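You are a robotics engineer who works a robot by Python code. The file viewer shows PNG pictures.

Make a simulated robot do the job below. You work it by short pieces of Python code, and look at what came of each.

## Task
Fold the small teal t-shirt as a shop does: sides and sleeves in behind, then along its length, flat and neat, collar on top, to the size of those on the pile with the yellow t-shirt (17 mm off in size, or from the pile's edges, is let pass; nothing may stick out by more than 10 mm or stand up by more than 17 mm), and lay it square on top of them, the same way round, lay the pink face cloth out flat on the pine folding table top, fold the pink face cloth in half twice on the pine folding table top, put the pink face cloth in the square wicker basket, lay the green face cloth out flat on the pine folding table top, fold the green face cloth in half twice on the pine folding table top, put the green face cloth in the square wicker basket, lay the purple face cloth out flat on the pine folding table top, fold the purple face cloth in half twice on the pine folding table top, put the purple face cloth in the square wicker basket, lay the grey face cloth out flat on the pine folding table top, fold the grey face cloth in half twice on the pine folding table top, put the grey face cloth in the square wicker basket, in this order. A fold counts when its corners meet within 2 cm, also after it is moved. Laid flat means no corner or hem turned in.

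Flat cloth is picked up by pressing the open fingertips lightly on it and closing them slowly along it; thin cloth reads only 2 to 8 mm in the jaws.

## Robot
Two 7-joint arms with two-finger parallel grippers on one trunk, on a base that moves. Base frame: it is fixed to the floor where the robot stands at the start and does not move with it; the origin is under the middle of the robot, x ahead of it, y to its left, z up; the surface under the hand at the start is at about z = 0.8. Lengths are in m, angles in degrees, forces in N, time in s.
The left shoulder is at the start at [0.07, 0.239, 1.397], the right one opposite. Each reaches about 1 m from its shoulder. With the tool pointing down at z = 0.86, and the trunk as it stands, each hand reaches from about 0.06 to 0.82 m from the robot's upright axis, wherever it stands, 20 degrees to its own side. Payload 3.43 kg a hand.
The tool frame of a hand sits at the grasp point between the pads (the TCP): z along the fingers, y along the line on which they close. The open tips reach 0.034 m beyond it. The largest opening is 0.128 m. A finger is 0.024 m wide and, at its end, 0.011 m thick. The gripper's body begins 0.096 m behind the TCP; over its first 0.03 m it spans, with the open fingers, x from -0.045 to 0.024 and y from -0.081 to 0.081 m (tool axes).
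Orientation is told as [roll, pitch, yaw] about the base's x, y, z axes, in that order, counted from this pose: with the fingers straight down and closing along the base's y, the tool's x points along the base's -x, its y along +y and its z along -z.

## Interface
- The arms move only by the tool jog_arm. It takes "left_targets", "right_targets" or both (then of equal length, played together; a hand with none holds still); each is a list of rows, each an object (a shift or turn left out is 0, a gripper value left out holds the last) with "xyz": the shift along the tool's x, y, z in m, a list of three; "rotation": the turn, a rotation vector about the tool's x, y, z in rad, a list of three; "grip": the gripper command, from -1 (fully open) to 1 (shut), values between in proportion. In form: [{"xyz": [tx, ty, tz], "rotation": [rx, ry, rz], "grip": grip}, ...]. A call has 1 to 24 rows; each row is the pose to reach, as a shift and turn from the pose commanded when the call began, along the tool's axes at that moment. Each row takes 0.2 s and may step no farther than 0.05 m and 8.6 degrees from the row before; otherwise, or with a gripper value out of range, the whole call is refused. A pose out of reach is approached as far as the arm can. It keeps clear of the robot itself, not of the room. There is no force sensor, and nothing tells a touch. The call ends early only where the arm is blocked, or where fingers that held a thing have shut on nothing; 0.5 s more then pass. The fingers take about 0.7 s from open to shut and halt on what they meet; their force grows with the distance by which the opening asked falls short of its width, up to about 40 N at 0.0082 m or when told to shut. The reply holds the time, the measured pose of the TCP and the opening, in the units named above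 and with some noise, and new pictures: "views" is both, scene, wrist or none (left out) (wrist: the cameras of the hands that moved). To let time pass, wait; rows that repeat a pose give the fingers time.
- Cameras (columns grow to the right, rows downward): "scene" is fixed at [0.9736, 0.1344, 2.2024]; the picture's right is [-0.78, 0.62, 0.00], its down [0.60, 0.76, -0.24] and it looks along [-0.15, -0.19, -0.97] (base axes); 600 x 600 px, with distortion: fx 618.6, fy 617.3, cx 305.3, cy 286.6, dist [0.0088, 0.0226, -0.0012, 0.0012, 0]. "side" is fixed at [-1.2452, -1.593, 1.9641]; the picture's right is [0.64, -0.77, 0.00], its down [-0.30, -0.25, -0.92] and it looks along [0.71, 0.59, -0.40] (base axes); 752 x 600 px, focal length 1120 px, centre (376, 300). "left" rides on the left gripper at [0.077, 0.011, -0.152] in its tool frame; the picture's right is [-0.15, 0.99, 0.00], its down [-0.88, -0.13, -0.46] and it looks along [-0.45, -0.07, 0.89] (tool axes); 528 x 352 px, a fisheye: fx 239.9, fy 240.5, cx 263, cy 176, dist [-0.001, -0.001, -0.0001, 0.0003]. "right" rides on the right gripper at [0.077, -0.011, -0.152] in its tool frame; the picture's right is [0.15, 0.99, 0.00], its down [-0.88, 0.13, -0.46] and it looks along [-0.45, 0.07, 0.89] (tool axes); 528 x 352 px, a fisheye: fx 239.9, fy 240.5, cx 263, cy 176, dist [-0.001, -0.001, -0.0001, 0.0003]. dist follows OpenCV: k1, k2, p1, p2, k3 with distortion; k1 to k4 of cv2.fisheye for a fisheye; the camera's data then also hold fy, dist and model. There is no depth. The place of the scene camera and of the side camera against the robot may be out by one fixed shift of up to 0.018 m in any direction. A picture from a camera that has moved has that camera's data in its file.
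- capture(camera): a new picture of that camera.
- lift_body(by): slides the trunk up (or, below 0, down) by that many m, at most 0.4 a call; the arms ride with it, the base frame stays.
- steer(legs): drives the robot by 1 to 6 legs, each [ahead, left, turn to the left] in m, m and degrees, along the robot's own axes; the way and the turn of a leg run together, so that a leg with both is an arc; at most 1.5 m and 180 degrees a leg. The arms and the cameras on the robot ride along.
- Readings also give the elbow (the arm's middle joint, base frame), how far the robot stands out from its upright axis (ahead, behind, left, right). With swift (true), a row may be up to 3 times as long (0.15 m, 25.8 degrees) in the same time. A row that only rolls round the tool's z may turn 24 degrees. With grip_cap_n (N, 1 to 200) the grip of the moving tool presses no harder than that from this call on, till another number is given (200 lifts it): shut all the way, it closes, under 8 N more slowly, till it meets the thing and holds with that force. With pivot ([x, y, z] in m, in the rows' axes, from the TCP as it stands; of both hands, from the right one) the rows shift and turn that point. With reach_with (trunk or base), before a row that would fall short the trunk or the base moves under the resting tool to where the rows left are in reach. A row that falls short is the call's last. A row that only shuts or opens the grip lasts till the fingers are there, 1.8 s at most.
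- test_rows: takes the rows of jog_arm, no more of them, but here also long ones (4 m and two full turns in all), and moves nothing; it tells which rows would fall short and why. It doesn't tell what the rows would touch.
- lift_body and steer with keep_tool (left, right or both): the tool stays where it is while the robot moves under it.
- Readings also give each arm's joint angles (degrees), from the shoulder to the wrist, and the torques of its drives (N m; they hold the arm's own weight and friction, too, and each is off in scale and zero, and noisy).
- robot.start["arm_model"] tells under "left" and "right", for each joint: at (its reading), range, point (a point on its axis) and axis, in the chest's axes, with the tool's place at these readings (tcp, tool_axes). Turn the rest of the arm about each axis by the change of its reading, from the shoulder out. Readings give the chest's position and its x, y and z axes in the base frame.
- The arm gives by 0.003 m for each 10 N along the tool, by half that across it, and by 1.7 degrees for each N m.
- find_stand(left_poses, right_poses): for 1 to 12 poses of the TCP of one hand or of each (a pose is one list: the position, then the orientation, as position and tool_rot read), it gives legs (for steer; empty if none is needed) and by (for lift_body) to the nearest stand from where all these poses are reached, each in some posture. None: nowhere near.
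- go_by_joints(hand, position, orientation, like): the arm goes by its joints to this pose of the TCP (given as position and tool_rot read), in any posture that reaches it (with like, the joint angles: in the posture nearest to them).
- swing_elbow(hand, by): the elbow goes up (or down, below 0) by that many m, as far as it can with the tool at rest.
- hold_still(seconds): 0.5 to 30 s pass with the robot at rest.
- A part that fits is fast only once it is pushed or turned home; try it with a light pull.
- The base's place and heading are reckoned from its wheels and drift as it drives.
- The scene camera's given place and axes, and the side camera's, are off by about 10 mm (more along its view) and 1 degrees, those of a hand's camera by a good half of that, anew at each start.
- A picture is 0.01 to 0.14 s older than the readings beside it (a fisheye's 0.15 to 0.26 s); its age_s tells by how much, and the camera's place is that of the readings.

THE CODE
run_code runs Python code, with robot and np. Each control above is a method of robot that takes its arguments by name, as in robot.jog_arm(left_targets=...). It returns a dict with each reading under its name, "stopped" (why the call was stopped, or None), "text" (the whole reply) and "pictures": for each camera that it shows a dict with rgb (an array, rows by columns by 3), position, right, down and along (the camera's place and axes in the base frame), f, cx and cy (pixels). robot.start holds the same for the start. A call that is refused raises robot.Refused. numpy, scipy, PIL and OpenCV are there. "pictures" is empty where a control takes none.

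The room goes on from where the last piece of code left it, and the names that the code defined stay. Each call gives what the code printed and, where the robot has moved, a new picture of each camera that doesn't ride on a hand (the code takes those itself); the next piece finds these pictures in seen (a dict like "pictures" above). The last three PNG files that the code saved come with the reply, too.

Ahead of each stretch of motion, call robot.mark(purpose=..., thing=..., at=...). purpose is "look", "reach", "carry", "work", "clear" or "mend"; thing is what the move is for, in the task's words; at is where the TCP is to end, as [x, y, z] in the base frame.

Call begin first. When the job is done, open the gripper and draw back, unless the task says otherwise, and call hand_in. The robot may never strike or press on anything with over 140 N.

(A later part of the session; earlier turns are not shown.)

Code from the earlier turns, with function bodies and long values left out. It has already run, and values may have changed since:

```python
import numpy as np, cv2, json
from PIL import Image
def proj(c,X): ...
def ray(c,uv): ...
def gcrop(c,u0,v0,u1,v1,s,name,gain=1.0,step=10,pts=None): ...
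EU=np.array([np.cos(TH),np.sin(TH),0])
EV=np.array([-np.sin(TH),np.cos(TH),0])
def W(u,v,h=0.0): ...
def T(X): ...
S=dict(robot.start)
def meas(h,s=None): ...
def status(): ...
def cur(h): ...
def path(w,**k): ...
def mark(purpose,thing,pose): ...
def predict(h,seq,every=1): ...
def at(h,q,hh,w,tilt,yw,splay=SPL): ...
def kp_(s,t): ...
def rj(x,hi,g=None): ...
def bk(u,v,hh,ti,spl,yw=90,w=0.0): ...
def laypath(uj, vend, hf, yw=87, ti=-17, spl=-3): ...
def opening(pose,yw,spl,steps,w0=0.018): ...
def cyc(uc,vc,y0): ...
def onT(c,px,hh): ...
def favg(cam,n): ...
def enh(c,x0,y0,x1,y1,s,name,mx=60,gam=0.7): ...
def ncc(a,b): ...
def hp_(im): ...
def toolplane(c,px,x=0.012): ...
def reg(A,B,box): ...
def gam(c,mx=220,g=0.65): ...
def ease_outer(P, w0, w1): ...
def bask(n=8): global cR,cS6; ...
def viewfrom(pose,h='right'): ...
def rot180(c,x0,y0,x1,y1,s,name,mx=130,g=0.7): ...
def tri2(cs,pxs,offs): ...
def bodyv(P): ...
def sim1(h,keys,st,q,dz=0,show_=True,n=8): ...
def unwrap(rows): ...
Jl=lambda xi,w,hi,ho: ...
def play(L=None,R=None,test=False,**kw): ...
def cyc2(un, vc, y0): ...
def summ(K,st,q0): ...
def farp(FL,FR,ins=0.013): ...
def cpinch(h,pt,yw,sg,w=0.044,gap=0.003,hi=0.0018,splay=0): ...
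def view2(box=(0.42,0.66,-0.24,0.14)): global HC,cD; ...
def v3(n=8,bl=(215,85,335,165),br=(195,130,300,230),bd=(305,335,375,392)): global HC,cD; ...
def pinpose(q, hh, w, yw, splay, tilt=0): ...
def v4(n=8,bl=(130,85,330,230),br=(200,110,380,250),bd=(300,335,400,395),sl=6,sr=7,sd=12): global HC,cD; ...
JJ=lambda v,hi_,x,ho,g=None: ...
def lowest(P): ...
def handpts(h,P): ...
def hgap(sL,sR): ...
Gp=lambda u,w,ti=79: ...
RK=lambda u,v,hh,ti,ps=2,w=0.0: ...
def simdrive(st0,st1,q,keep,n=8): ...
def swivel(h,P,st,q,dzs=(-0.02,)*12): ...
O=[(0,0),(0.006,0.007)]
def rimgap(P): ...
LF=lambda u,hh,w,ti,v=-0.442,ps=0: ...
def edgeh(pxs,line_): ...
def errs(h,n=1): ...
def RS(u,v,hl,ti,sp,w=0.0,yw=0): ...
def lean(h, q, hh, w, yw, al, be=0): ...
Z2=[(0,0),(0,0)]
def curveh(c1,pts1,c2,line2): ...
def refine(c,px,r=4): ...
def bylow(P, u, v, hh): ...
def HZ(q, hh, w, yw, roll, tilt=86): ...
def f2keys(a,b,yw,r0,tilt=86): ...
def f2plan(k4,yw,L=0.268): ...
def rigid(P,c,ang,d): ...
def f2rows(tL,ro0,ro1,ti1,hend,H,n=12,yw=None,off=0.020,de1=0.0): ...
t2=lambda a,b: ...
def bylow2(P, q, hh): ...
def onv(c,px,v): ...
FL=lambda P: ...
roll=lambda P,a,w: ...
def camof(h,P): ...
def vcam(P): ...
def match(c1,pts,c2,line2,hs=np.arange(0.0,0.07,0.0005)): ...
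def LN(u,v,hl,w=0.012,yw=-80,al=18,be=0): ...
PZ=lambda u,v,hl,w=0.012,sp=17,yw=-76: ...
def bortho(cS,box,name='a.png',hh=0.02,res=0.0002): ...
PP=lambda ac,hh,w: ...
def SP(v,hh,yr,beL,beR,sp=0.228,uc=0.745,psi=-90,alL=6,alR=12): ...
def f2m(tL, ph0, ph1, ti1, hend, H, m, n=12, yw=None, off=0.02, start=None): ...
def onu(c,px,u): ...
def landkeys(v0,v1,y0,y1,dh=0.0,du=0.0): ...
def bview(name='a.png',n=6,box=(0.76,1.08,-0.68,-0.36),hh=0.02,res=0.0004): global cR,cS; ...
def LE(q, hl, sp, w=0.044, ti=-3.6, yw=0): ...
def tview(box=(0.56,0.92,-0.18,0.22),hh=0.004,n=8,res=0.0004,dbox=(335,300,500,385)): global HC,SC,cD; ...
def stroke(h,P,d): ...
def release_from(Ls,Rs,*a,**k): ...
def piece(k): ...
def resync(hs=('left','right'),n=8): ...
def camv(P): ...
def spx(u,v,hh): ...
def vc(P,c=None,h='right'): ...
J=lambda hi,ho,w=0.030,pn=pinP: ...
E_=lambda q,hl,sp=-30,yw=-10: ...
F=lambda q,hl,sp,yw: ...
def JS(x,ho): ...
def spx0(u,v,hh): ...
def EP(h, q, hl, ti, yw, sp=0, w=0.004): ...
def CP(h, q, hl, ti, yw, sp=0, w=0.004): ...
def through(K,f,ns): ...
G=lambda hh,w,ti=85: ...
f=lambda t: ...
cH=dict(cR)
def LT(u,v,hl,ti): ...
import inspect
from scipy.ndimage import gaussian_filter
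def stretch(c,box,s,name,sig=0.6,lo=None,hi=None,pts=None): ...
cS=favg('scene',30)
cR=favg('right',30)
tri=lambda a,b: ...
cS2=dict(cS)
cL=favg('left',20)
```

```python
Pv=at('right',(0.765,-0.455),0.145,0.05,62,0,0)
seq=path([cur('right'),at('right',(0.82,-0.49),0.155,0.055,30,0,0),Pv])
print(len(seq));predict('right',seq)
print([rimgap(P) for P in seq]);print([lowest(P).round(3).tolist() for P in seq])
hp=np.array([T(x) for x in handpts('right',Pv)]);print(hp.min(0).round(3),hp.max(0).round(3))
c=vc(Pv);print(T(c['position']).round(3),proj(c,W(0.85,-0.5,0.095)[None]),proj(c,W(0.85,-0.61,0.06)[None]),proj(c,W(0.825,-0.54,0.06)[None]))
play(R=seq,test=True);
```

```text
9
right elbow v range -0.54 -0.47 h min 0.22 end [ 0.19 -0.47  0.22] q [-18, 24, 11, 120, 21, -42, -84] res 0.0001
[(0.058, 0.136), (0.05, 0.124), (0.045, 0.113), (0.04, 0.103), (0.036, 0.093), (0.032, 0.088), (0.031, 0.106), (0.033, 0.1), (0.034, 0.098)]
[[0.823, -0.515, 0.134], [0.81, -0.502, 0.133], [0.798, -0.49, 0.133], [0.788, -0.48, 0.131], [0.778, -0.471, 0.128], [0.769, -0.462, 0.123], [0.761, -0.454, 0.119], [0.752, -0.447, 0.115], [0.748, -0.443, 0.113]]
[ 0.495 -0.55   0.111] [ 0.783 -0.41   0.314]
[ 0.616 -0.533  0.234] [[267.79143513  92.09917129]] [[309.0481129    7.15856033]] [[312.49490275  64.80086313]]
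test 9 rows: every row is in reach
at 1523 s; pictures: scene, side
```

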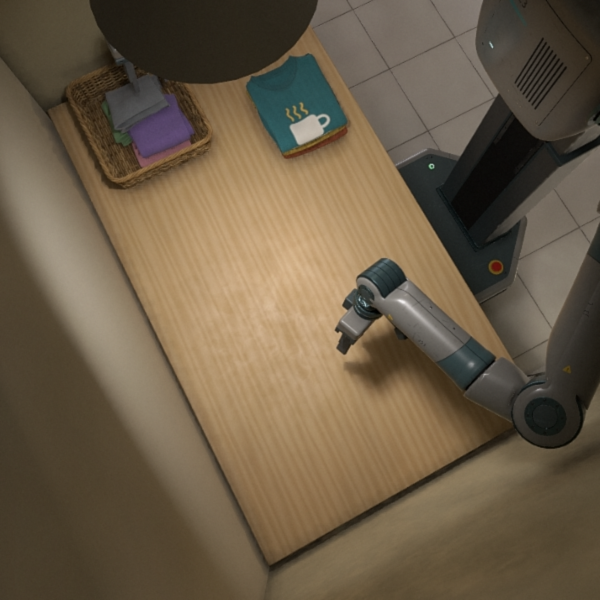

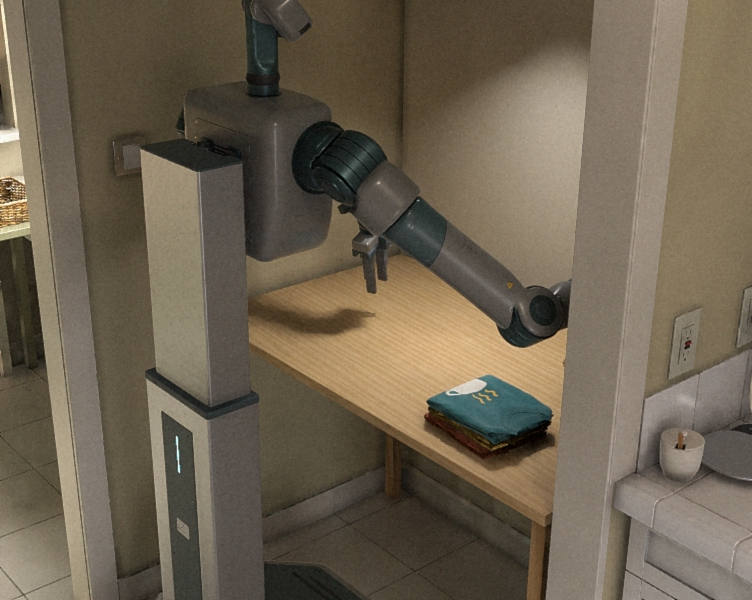

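```python
cR_top=cR;cS_rel=cS
Pv=at('right',(0.765,-0.472),0.145,0.05,62,0,0)
seq=path([cur('right'),at('right',(0.82,-0.50),0.157,0.055,30,0,0),Pv])
predict('right',seq);print(min(min(rimgap(P)) for P in seq))
mark('clear','grey face cloth',Pv)
r=play(R=seq);status()
cR=favg('right',20);cS=favg('scene',12)
Image.fromarray(gam(cR,200,0.8)['rgb']).resize((1056,704),Image.BICUBIC).save('h.png')
gcrop(gam(cR,170,0.8),225,10,345,150,7,'a.png',step=10)
```

```text
right elbow v range -0.54 -0.47 h min 0.22 end [ 0.19 -0.47  0.22] q [-18, 25, 13, 119, 25, -41, -86] res 0.0001
0.032
left tcp [0.7436 0.1899 0.1318] err [ 0.7 -1.2 -0.4] ori [-70.4   9.1 -13.6] w 0.0458 elbow [0.58 0.46 0.44] q [63, 42, -94, 114, 46, -84, 8]
right tcp [ 0.7353 -0.4722  0.161 ] err [ 0.3 -0.2  0. ] ori [ 89.9   0.1 -61.7] w 0.0502 elbow [ 0.19 -0.47  0.22] q [-18, 24, 14, 120, 26, -42, -88]
t 1525.8 stopped None chest z 1.3964
at 1526 s; pictures: scene, side, h.png, a.png
```

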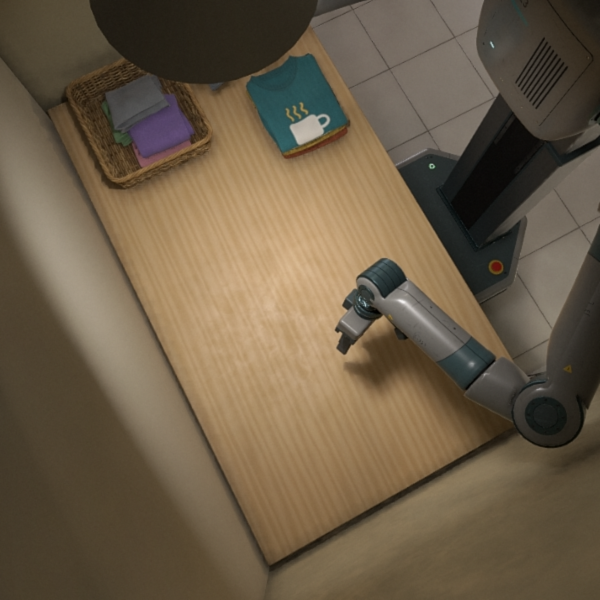

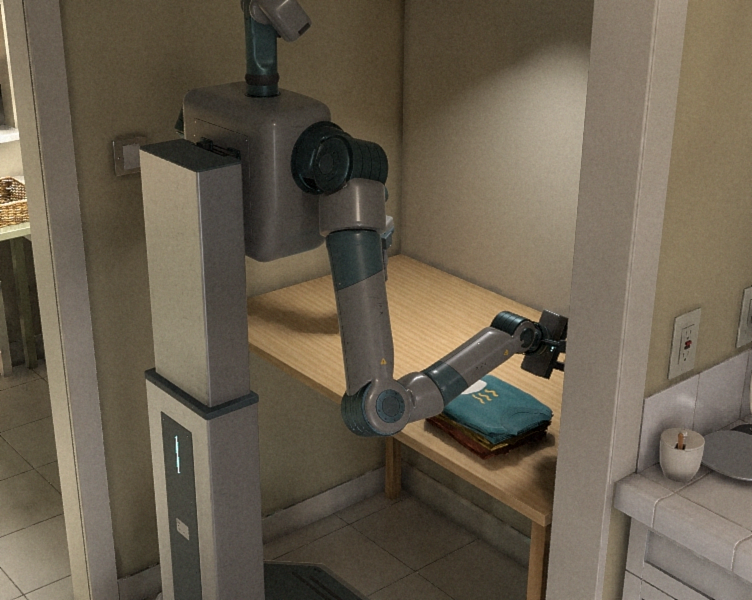

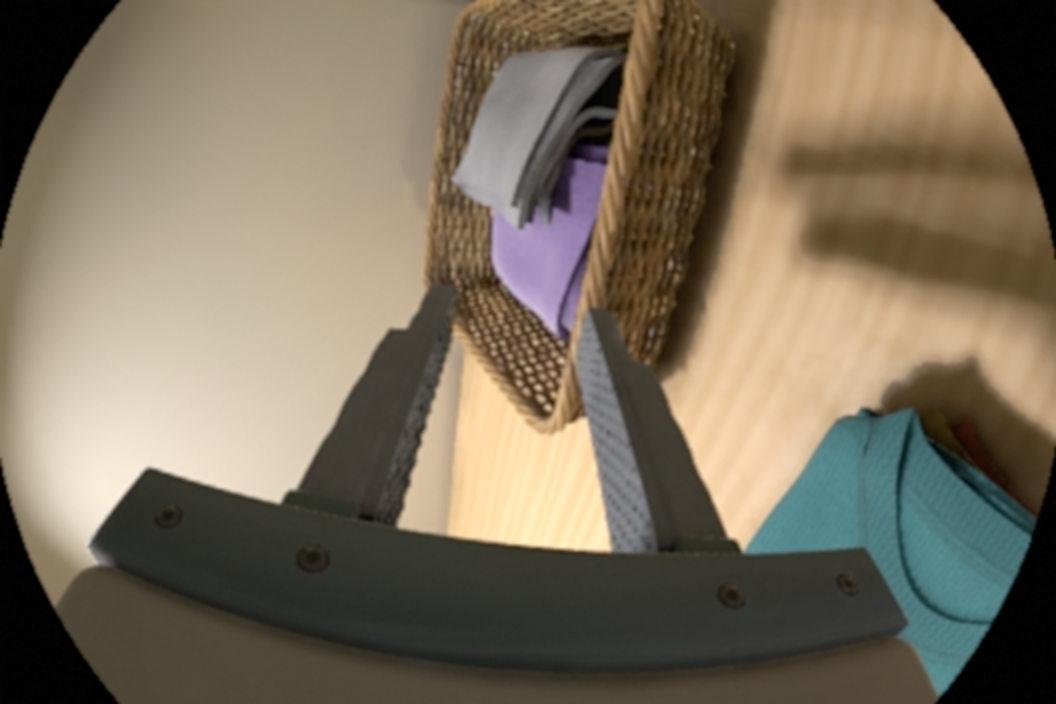

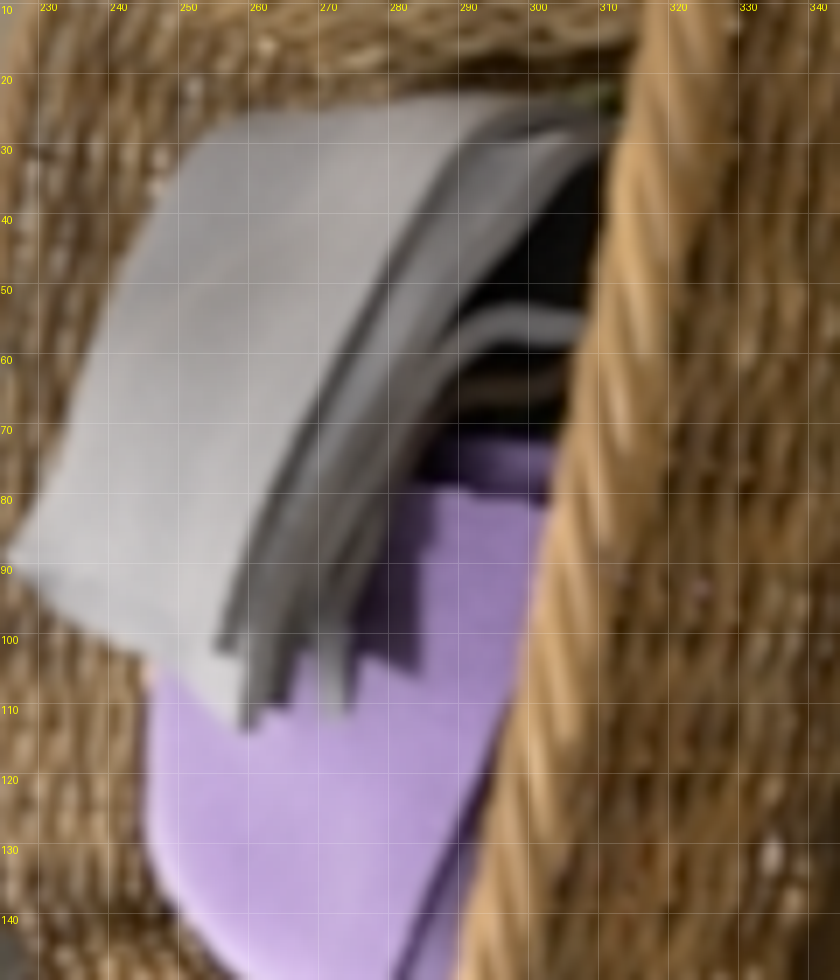

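```python
gcrop(gam(cR,170,0.8),245,85,295,125,20,'a.png',step=5)
A=lambda a:np.array([a],float)
K={}
for nm,a,b,s in [('k4',(256.3,103),(270,177),(163.8,98.3)),('k3',(260,114),(268.3,190),(167.8,103.8)),('k2',(264.5,111.5),None,None),('k1',(272.5,112),(275,179.5),(169.8,105.2))]:
    if b is not None:
        X=tri2([cR,cR_top],[A(a),A(b)],Z2);Y=tri2([cR,cS_rel],[A(a),A(s)],O);print(nm,X,Y);K[nm]=X[0]
for nm,a in [('k4',(256.3,103)),('k3',(260,114)),('k2',(264.5,111.5)),('k1',(272.5,112))]:
    p=T(cR['position']);d=T(cR['position']+ray(cR,A(a))[0])-p
    print(nm,[(p+d*(u-p[0])/d[0]).round(4).tolist() for u in(0.85,0.855)])
import itertools
for a,b in itertools.combinations(K,2): print(a,b,np.linalg.norm(K[a]-K[b]).round(4))
```

```text
k4 (array([ 0.8569, -0.5035,  0.1021]), [0.0017, 0.0017]) (array([ 0.8509, -0.5049,  0.1076]), [0.0021, 0.0021])
k3 (array([ 0.8559, -0.4886,  0.0968]), [0.0007, 0.0007]) (array([ 0.8485, -0.4924,  0.1016]), [0.0014, 0.0014])
k1 (array([ 0.8508, -0.4937,  0.0829]), [0.0002, 0.0002]) (array([ 0.8452, -0.4959,  0.0875]), [0.0011, 0.0011])
k4 [[0.85, -0.5033, 0.1067], [0.855, -0.5023, 0.104]]
k3 [[0.85, -0.4907, 0.0998], [0.855, -0.4894, 0.0969]]
k2 [[0.85, -0.4939, 0.0944], [0.855, -0.4927, 0.0914]]
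k1 [[0.85, -0.4937, 0.0835], [0.855, -0.4925, 0.0803]]
k4 k3 0.0158
k4 k1 0.0224
k3 k1 0.0157
at 1526 s; pictures: a.png
```

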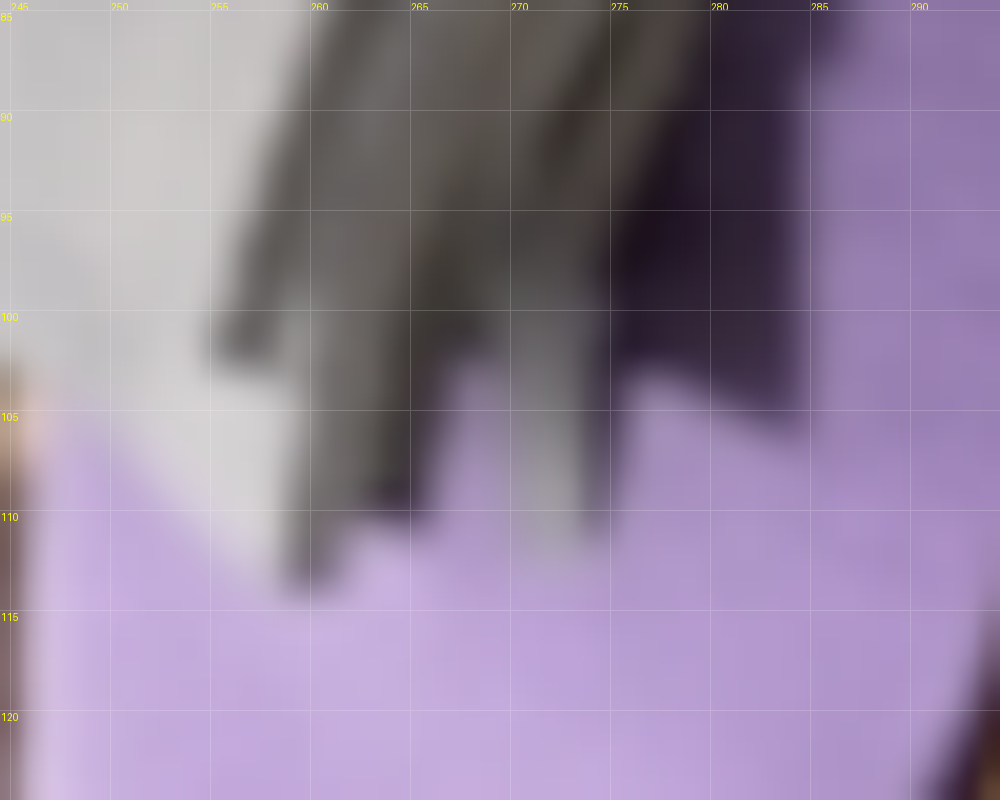

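```python
import linecache,re
ks=[k for k in linecache.cache if not k.startswith('/')]
print(len(ks),ks[-5:])
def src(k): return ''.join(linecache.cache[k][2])
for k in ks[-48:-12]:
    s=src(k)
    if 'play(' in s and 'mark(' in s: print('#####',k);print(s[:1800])
```

```text
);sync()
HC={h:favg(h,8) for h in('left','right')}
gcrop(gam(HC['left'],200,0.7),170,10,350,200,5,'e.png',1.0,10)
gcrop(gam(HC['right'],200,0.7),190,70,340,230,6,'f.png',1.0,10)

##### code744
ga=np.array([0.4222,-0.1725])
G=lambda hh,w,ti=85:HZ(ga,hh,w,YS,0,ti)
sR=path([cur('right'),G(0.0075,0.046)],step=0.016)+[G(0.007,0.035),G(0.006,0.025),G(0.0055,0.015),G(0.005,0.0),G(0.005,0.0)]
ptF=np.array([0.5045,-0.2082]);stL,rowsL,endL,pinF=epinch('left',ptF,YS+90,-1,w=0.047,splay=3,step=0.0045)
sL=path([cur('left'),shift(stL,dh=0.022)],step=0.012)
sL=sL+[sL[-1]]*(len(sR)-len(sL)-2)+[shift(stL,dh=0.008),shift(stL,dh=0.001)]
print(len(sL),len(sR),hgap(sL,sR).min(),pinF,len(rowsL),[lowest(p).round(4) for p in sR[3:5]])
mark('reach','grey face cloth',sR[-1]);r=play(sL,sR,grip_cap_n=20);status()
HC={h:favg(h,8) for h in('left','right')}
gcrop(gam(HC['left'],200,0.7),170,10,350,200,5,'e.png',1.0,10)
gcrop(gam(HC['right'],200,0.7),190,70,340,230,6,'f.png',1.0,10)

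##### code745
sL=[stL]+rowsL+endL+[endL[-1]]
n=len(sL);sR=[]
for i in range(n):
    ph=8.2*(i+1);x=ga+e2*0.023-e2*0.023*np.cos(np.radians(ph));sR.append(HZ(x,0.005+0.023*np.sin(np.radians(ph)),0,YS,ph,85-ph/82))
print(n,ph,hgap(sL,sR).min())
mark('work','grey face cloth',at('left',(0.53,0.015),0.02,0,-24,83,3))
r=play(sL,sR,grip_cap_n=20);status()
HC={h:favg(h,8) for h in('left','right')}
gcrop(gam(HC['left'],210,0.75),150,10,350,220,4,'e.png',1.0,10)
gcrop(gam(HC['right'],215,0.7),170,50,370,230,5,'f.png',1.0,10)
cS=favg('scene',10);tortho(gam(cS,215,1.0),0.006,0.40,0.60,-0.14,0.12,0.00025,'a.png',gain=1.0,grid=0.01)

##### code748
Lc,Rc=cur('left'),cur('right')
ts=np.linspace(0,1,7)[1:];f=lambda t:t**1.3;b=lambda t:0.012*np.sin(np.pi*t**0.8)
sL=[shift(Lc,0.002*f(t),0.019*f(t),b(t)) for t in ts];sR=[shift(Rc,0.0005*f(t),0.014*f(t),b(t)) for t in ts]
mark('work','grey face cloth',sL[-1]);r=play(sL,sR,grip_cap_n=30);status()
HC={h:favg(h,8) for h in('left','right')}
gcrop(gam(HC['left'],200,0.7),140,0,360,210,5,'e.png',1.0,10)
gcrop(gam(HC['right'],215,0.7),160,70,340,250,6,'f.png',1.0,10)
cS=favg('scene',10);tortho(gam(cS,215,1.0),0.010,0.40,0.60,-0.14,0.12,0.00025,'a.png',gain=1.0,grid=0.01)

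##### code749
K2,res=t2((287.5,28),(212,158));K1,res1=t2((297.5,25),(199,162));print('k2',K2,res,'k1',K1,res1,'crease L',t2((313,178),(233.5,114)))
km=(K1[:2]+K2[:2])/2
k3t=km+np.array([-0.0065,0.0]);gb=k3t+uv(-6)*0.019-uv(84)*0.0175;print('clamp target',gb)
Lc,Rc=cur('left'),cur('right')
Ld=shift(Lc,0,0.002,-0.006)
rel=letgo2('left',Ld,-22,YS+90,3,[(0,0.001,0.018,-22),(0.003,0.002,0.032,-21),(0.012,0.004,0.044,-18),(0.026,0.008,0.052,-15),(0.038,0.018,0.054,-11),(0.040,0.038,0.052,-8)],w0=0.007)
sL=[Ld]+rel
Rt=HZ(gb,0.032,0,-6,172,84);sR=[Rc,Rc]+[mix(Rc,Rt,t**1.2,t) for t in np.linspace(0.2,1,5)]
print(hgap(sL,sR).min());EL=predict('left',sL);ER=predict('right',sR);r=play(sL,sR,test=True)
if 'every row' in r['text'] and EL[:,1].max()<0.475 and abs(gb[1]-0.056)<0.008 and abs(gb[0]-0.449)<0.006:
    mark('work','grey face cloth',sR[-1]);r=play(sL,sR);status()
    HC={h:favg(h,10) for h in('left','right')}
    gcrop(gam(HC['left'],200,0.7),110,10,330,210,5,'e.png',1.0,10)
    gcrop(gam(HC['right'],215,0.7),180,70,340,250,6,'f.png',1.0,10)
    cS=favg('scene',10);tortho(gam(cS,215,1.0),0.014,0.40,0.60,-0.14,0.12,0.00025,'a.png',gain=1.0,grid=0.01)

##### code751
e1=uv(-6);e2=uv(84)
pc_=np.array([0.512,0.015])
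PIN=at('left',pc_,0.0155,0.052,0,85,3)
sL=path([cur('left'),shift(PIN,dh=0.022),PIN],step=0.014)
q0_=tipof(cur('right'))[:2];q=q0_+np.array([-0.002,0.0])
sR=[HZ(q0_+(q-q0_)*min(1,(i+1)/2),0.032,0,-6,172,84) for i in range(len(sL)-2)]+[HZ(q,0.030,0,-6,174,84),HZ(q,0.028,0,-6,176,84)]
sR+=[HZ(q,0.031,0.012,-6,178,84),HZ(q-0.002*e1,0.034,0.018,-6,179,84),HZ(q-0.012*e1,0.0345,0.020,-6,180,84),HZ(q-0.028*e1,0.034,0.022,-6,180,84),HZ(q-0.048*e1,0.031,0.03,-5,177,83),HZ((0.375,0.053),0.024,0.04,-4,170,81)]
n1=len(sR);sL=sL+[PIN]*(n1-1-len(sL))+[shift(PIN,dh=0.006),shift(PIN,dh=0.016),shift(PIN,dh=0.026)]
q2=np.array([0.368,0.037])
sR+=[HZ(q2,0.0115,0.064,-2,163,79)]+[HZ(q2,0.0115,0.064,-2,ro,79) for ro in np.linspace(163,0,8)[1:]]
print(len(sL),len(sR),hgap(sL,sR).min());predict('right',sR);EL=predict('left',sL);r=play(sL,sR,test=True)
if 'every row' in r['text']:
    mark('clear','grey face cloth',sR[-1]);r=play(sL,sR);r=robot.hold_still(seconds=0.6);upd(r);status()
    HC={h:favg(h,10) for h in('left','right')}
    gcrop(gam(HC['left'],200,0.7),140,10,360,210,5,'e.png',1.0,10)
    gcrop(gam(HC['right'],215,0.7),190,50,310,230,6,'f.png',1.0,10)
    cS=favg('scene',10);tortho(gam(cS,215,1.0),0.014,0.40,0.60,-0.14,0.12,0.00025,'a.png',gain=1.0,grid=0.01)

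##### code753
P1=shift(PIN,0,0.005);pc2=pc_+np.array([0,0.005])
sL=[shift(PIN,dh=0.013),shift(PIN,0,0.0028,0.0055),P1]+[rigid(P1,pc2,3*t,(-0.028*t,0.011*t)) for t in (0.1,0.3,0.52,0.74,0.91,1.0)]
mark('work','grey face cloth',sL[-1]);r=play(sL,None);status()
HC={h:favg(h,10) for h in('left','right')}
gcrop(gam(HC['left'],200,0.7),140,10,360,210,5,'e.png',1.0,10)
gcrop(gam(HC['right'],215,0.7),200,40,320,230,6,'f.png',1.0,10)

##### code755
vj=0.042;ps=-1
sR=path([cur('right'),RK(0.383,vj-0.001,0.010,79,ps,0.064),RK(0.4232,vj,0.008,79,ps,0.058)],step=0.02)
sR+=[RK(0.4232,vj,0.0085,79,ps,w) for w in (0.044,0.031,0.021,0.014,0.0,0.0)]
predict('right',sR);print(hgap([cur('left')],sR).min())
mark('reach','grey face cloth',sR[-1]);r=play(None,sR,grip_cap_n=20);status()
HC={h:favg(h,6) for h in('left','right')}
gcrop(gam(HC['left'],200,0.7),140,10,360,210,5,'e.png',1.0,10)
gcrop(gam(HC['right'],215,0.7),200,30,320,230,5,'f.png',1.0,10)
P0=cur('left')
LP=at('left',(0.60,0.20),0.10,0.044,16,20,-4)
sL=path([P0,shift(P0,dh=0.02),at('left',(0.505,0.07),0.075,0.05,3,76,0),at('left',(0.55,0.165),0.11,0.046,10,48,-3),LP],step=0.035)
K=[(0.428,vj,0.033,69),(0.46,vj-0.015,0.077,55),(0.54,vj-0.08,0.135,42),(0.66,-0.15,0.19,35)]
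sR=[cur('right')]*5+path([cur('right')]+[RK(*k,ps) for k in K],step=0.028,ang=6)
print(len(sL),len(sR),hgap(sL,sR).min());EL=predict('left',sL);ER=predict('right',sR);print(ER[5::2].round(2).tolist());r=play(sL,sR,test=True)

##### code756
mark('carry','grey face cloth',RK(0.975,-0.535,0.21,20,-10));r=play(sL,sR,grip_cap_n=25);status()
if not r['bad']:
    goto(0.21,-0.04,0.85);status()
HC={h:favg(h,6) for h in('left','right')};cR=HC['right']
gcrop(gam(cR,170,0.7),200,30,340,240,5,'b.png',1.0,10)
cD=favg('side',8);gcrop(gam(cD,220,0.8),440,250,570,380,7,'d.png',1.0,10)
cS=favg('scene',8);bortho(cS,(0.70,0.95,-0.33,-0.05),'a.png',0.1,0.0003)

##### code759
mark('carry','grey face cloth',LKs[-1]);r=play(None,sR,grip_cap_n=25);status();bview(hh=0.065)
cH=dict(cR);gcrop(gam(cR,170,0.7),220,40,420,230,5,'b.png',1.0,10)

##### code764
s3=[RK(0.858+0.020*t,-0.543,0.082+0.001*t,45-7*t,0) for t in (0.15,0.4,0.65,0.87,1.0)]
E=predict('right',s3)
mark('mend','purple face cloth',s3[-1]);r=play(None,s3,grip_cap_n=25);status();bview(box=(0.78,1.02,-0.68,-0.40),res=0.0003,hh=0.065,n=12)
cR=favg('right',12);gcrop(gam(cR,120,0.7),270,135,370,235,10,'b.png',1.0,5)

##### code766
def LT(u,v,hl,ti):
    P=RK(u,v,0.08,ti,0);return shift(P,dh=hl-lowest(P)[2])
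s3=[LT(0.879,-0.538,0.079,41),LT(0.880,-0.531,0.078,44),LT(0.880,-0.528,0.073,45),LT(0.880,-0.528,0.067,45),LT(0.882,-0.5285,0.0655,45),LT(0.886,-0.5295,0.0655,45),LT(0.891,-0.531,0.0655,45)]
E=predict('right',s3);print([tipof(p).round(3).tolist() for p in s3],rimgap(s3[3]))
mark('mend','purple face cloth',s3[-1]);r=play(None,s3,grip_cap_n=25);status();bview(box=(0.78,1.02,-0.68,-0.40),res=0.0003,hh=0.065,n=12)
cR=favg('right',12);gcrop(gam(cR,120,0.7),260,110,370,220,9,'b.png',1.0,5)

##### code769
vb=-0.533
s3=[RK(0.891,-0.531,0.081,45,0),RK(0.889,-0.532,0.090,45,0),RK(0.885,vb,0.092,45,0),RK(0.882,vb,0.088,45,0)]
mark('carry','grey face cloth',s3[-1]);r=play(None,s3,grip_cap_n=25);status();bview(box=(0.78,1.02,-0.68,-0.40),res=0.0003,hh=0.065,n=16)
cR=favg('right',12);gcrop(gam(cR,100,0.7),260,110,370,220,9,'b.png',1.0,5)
at 1526 s; pictures: none, as the robot has not moved
```

```python
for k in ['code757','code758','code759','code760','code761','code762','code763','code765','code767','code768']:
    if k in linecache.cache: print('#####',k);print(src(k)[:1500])
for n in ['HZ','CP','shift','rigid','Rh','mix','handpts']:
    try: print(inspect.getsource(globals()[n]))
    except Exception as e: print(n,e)
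gcrop(gam(cH,170,0.7),220,40,420,230,5,'b.png',1.0,10)
```

```text
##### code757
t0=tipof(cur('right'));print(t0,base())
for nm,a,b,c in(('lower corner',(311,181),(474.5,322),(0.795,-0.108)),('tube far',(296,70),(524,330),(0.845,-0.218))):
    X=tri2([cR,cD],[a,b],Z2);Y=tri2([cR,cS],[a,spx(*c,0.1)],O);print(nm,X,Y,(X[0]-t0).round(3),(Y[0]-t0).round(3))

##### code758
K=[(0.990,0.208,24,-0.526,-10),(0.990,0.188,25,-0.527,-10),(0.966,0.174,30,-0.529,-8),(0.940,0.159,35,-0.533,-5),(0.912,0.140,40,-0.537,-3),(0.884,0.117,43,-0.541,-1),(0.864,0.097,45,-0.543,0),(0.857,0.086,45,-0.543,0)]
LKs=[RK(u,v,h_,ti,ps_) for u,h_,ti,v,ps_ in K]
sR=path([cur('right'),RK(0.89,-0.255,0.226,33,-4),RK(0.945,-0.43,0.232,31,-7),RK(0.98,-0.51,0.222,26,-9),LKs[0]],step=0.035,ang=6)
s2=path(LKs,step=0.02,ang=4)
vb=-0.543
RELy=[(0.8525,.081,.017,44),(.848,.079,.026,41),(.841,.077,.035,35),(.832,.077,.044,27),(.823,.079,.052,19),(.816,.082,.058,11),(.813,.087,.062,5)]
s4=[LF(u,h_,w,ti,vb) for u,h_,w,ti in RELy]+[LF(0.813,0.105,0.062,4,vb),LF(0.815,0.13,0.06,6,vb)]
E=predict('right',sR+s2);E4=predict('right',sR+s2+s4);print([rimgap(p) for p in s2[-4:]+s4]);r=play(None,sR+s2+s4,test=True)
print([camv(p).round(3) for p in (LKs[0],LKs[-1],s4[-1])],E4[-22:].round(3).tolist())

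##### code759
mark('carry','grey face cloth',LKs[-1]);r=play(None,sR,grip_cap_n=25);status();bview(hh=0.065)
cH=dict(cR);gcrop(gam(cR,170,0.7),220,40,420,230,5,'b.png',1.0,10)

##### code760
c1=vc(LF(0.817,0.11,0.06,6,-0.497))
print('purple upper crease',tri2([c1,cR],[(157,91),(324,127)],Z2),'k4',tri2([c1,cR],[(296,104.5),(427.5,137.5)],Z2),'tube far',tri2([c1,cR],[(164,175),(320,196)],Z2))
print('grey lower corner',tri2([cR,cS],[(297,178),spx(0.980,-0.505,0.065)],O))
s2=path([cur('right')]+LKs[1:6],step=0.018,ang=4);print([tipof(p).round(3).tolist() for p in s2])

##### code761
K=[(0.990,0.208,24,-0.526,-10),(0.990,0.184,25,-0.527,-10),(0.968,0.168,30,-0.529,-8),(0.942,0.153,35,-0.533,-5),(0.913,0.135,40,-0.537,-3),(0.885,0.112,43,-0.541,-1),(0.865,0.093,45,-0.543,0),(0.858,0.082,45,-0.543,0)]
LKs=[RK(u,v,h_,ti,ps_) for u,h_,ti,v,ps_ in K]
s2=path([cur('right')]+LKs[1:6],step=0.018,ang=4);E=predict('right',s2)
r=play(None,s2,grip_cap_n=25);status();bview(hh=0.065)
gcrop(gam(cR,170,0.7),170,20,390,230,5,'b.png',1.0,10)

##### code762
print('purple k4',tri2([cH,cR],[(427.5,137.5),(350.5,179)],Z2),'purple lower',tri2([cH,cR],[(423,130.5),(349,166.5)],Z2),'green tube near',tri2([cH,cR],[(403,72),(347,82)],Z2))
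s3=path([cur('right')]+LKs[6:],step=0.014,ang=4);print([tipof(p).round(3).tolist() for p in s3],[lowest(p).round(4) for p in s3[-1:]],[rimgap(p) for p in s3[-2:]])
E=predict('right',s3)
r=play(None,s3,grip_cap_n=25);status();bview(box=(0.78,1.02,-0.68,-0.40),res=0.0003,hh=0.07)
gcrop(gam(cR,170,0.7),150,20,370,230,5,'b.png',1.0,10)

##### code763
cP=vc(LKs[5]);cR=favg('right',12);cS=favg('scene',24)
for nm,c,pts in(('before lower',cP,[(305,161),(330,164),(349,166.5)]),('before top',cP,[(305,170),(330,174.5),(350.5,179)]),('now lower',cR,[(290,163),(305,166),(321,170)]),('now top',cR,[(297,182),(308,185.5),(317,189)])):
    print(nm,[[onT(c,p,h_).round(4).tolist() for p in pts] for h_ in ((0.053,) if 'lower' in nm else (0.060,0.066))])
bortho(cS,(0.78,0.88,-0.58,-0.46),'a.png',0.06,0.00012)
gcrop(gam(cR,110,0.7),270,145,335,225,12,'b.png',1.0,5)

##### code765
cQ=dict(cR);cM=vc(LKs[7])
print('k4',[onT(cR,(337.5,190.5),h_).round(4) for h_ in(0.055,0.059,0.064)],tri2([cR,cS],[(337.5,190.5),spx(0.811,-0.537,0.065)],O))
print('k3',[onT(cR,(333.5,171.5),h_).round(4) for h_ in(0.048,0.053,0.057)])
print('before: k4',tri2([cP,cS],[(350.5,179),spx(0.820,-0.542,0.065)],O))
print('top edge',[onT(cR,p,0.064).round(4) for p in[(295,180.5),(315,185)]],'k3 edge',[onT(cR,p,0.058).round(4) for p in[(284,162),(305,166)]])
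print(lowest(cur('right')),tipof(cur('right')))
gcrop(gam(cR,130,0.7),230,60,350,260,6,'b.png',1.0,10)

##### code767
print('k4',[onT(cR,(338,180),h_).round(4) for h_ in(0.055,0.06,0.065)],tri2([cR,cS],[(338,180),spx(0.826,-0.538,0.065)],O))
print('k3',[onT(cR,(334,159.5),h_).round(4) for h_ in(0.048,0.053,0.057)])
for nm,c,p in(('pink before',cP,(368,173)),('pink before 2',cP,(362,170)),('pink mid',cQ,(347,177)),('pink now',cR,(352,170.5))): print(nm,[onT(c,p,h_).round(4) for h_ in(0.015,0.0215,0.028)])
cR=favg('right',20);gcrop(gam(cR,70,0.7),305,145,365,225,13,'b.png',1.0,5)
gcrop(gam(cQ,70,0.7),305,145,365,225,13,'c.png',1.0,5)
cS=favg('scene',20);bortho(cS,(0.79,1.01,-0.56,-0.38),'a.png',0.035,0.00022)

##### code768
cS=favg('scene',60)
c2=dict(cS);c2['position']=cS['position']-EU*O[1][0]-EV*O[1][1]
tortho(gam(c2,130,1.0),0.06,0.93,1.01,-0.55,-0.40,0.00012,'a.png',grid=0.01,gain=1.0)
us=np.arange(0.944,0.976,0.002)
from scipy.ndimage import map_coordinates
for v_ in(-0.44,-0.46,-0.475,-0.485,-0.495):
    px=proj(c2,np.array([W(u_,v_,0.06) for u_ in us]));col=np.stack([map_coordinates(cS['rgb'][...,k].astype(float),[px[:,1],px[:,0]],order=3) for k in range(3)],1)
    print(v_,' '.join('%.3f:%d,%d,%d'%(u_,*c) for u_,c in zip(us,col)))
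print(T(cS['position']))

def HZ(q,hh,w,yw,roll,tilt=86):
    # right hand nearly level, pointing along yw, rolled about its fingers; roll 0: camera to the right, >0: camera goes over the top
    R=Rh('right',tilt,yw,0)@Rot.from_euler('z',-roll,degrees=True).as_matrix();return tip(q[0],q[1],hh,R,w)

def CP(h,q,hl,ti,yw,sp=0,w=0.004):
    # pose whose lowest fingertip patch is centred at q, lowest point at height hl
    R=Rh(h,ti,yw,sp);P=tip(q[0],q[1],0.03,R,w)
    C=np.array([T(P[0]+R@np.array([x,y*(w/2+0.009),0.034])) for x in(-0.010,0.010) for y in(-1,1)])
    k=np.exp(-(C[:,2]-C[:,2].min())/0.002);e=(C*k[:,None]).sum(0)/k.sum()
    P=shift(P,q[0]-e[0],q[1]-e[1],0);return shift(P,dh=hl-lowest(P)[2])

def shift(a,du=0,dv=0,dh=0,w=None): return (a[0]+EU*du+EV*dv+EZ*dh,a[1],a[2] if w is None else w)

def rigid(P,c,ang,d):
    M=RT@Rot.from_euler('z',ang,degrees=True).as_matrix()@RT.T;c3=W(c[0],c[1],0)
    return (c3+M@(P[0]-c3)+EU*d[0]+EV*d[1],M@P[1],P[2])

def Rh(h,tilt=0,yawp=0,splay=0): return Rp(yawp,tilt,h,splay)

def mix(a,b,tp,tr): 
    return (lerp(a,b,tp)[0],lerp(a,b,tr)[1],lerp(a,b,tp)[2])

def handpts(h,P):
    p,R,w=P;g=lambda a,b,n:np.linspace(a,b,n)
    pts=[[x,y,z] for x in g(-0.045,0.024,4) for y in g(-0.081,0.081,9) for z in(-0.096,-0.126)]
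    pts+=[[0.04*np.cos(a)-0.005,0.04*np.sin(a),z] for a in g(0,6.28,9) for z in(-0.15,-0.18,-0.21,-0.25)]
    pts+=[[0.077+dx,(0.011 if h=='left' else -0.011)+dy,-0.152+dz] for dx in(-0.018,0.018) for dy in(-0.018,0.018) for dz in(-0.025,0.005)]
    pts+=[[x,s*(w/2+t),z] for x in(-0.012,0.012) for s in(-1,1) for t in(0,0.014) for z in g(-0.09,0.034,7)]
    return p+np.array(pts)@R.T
at 1526 s; pictures: b.png
```

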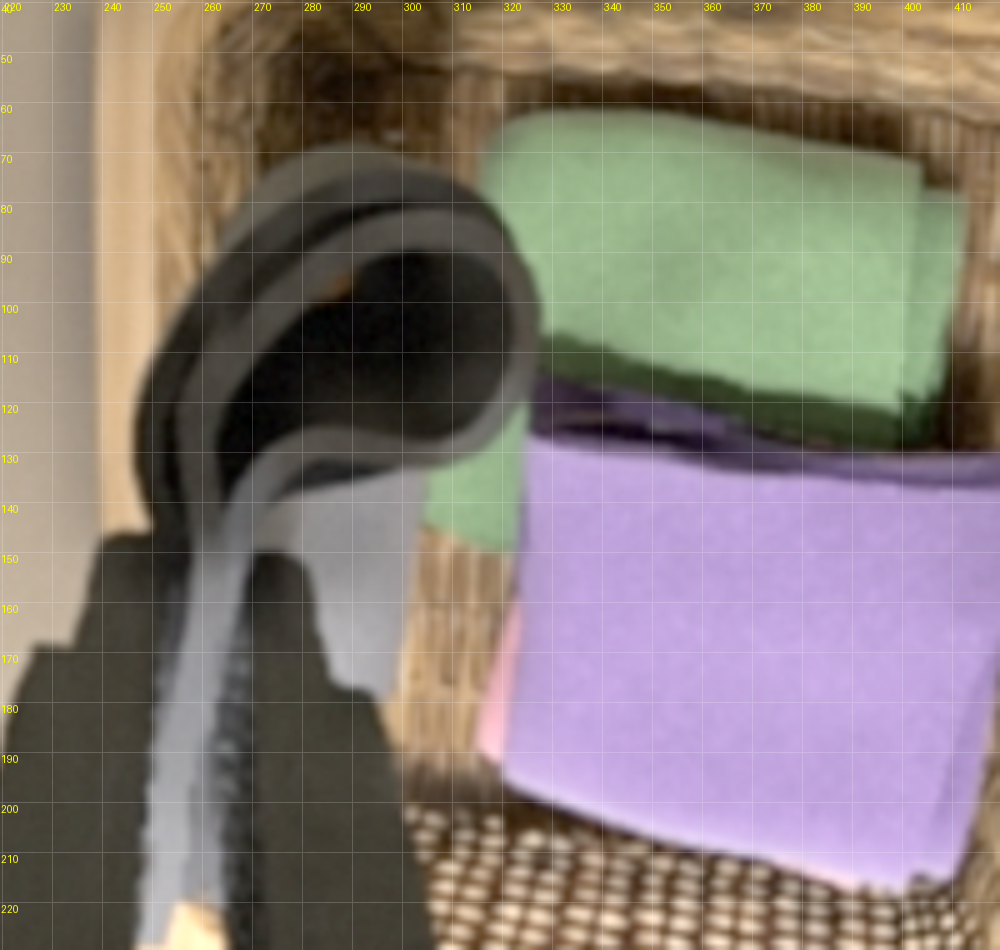

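```python
cR_side=cR
def onU(c,px,u):
    p=T(c['position']);d=T(c['position']+ray(c,A(px))[0])-p;return (p+d*(u-p[0])/d[0]).round(4)
print('m2',tri2([cR,cR_top],[A((225.5,89)),A((152.5,159))],Z2))
print('purple k4',[onT(cR_top,A((303,138.5)),h_).round(4) for h_ in(0.05,0.055,0.06)])
for h_ in (0.065,0.075,0.085): print('m1',onT(cS2,A((121.3,131.3)),h_).round(4))
print('tube near lower',[onT(cR_top,A((300,78)),h_).round(4) for h_ in(0.02,0.035,0.05)])
print('lower hem top view',[[onT(cR_top,A(p),h_).round(4).tolist() for h_ in(0.06,0.075)] for p in[(275,165),(278,150),(281,138),(286,124)]])
for p in [(274.3,112),(275.5,100),(277.5,90),(280,82),(284,72),(290,65.5),(304,64)]: print('k1 hem',p,onU(cR,p,0.851),onU(cR,p,0.845))
for p in [(256.5,103),(258,92),(261,83),(266,70),(273,57)]: print('k4 hem',p,onU(cR,p,0.857))
print('purple right edge',[[onT(cR,A(p),h_).round(4).tolist() for h_ in(0.055,0.062)] for p in[(285,78.5),(302,82),(286,72),(303,73)]])
print('purple right edge top',[[onT(cR_top,A(p),h_).round(4).tolist() for h_ in(0.055,0.062)] for p in[(282,139),(302,138),(285,126),(294,125.5)]])
gcrop(gam(cR,110,0.7),255,45,315,125,13,'a.png',step=5)
```

```text
m2 (array([ 0.9888, -0.4968,  0.0926]), [0.0008, 0.0008])
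purple k4 [array([ 0.8274, -0.5348,  0.05  ]), array([ 0.828 , -0.5363,  0.055 ]), array([ 0.8287, -0.5377,  0.06  ])]
m1 [ 0.9741 -0.5022  0.065 ]
m1 [ 0.9738 -0.4963  0.075 ]
m1 [ 0.9734 -0.4903  0.085 ]
tube near lower [array([ 0.8423, -0.5997,  0.02  ]), array([ 0.8432, -0.6003,  0.035 ]), array([ 0.8442, -0.6009,  0.05  ])]
lower hem top view [[[0.8531, -0.5006, 0.06], [0.8535, -0.5071, 0.075]], [[0.8531, -0.5191, 0.06], [0.8535, -0.5246, 0.075]], [[0.8523, -0.5335, 0.06], [0.8528, -0.5381, 0.075]], [[0.8499, -0.55, 0.06], [0.8506, -0.5536, 0.075]]]
k1 hem (274.3, 112) [ 0.851  -0.4936  0.0804] [ 0.845  -0.495   0.0843]
k1 hem (275.5, 100) [ 0.851  -0.5082  0.0817] [ 0.845  -0.5092  0.0855]
k1 hem (277.5, 90) [ 0.851  -0.5203  0.0813] [ 0.845  -0.521   0.0852]
k1 hem (280, 82) [ 0.851  -0.53    0.0799] [ 0.845  -0.5305  0.0838]
k1 hem (284, 72) [ 0.851  -0.5423  0.0769] [ 0.845  -0.5425  0.0809]
k1 hem (290, 65.5) [ 0.851  -0.5512  0.0703] [ 0.845  -0.5511  0.0744]
k1 hem (304, 64) [ 0.851  -0.5564  0.0506] [ 0.845  -0.5562  0.0553]
k4 hem (256.5, 103) [ 0.857  -0.502   0.1026]
k4 hem (258, 92) [ 0.857  -0.515   0.1029]
k4 hem (261, 83) [ 0.857  -0.5257  0.1009]
k4 hem (266, 70) [ 0.857  -0.5413  0.0972]
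k4 hem (273, 57) [ 0.857  -0.5575  0.091 ]
purple right edge [[[0.8788, -0.5332, 0.055], [0.8685, -0.5338, 0.062]], [[0.8426, -0.5345, 0.055], [0.8337, -0.5351, 0.062]], [[0.8792, -0.5419, 0.055], [0.8689, -0.5422, 0.062]], [[0.844, -0.5453, 0.055], [0.8351, -0.5455, 0.062]]]
purple right edge top [[[0.8509, -0.531, 0.055], [0.8511, -0.5332, 0.062]], [[0.8292, -0.5366, 0.055], [0.8301, -0.5386, 0.062]], [[0.8504, -0.5464, 0.055], [0.8507, -0.5481, 0.062]], [[0.8408, -0.5489, 0.055], [0.8414, -0.5506, 0.062]]]
at 1526 s; pictures: a.png
```

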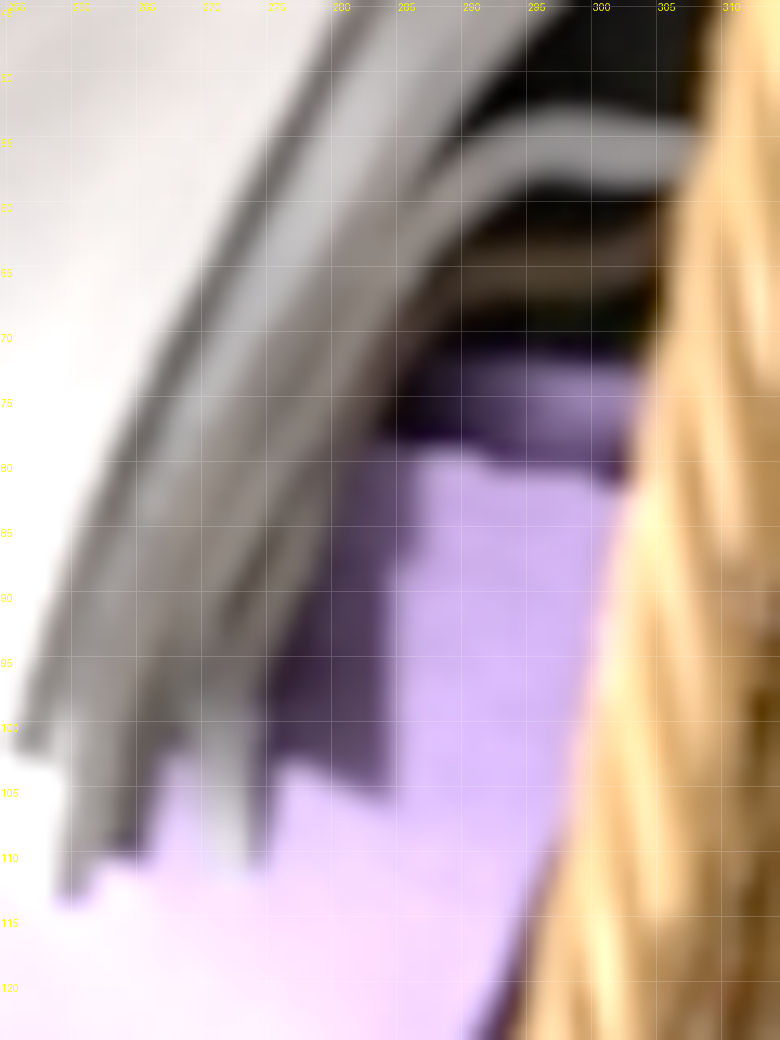

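```python
print('rim inner/outer side view',[[onT(cR_side,A(p),h_).round(4).tolist() for h_ in(0.082,0.09)] for p in[(302,88),(308,88),(314,88)]])
print('rim top view',[[onT(cR_top,A(p),h_).round(4).tolist() for h_ in(0.082,0.09)] for p in[(333,160),(343,160)]])
gcrop(gam(cR_top,200,0.8),290,90,380,220,7,'a.png',step=10)
def fing_gap(P,ru=0.778,rh=0.082):
    pts=np.array([T(P[0]+P[1]@np.array([0,s*(P[2]/2+t),z])) for s in(-1,1) for z,t in zip(np.linspace(0.034,-0.096,27),np.interp(np.linspace(0.034,-0.096,27),[-0.096,-0.04,0.0,0.01,0.034],[0.026,0.02,0.017,0.013,0.011]))])
    return round(float((np.hypot(pts[:,0]-ru,pts[:,2]-rh)-0.008).min()),4)
vg=-0.524
IN=[(0.812,0.112,0.054,50),(0.832,0.086,0.056,46),(0.843,0.073,0.056,47),(0.851,0.0705,0.056,50),(0.859,0.0705,0.056,53),(0.867,0.071,0.056,55)]
for r_ in IN:
    P=LF(r_[0],r_[1],r_[2],r_[3],vg);print(r_,lowest(P).round(4),rimgap(P),fing_gap(P))
sIn=path([cur('right'),LF(0.79,0.122,0.052,55,-0.505),LF(*IN[0],vg)],step=0.03)+[LF(*r_,vg) for r_ in IN[1:]]
print([fing_gap(P) for P in sIn]);predict('right',sIn);play(R=sIn,test=True);
```

```text
rim inner/outer side view [[[0.8065, -0.5309, 0.082], [0.7964, -0.5319, 0.09]], [[0.7974, -0.5327, 0.082], [0.7878, -0.5336, 0.09]], [[0.7888, -0.5344, 0.082], [0.7796, -0.5352, 0.09]]]
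rim top view [[[0.7955, -0.5281, 0.082], [0.7978, -0.5309, 0.09]], [[0.785, -0.5303, 0.082], [0.7876, -0.5331, 0.09]]]
(0.812, 0.112, 0.054, 50) [ 0.8049 -0.512   0.1036] (0.024, 0.125) 0.0252
(0.832, 0.086, 0.056, 46) [ 0.8244 -0.512   0.0781] (0.019, 0.124) 0.0153
(0.843, 0.073, 0.056, 47) [ 0.8355 -0.512   0.065 ] (0.017, 0.124) 0.0112
(0.851, 0.0705, 0.056, 50) [ 0.8439 -0.512   0.0621] (0.016, 0.124) 0.0109
(0.859, 0.0705, 0.056, 53) [ 0.8524 -0.512   0.0617] (0.019, 0.124) 0.0117
(0.867, 0.071, 0.056, 55) [ 0.8607 -0.512   0.062 ] (0.02, 0.118) 0.0134
[0.0291, 0.0224, 0.0231, 0.0252, 0.0153, 0.0112, 0.0109, 0.0117, 0.0134]
right elbow v range -0.52 -0.48 h min 0.22 end [ 0.33 -0.5   0.23] q [2, 30, 5, 94, 32, -43, -92] res 0.0
test 9 rows: every row is in reach
at 1526 s; pictures: scene, side, a.png
```

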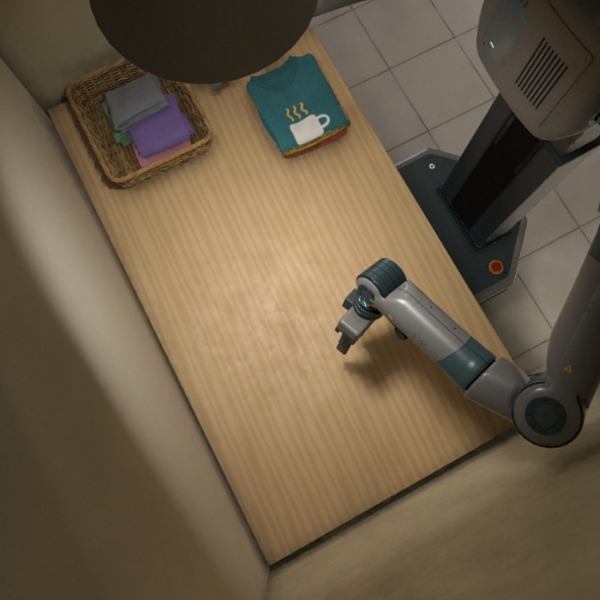

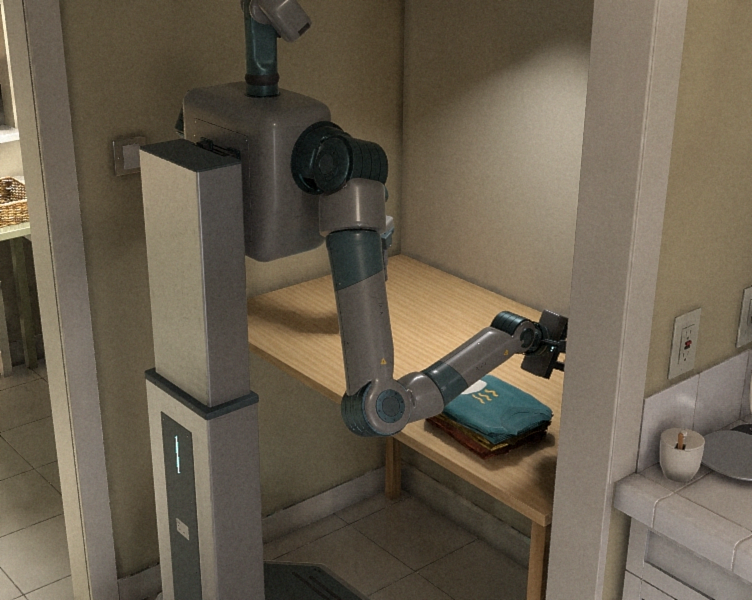

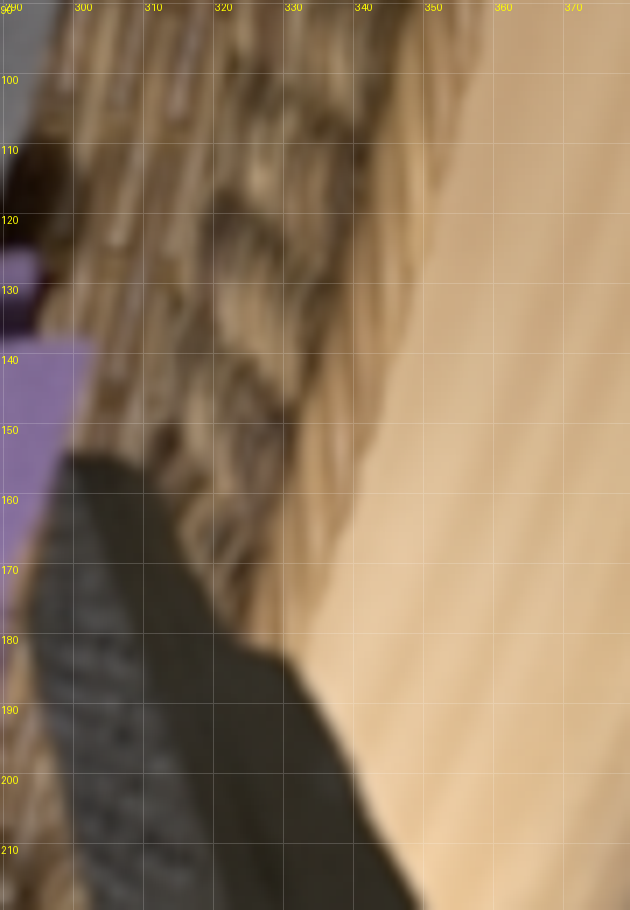

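```python
p,R=meas('right');wm=S['right_width']
for px in [(604,310),(612,315),(628,350),(640,363),(660,369),(680,415),(700,468),(722,520),(733,540)]:
    d=R.T@ray(cR_side,A((px[0]/2-0.25,px[1]/2-0.25)))[0];o=R.T@(cR_side['position']-p);X=o+d*(0.012-o[0])/d[0];print(px,'thick',round(abs(X[1])-wm/2,4),'s',round(0.034-X[2],4))
rim=np.array([onT(cR_side,A(p_),0.0845) for p_ in[(319,40),(314,60),(308,88),(302,120),(296,150)]]);print(rim.round(4))
gcrop(gam(cR_side,200,0.8),270,10,370,280,4,'a.png',step=10)
```

```text
(604, 310) thick 0.0098 s -0.0017
(612, 315) thick 0.0125 s 0.0024
(628, 350) thick 0.0129 s 0.0326
(640, 363) thick 0.0153 s 0.0412
(660, 369) thick 0.0217 s 0.0434
(680, 415) thick 0.0209 s 0.0697
(700, 468) thick 0.0197 s 0.0923
(722, 520) thick 0.0196 s 0.1096
(733, 540) thick 0.0203 s 0.1154
[[ 0.792  -0.5806  0.0845]
 [ 0.7937 -0.5607  0.0845]
 [ 0.7944 -0.5329  0.0845]
 [ 0.7934 -0.5009  0.0845]
 [ 0.7926 -0.4693  0.0845]]
at 1526 s; pictures: a.png
```

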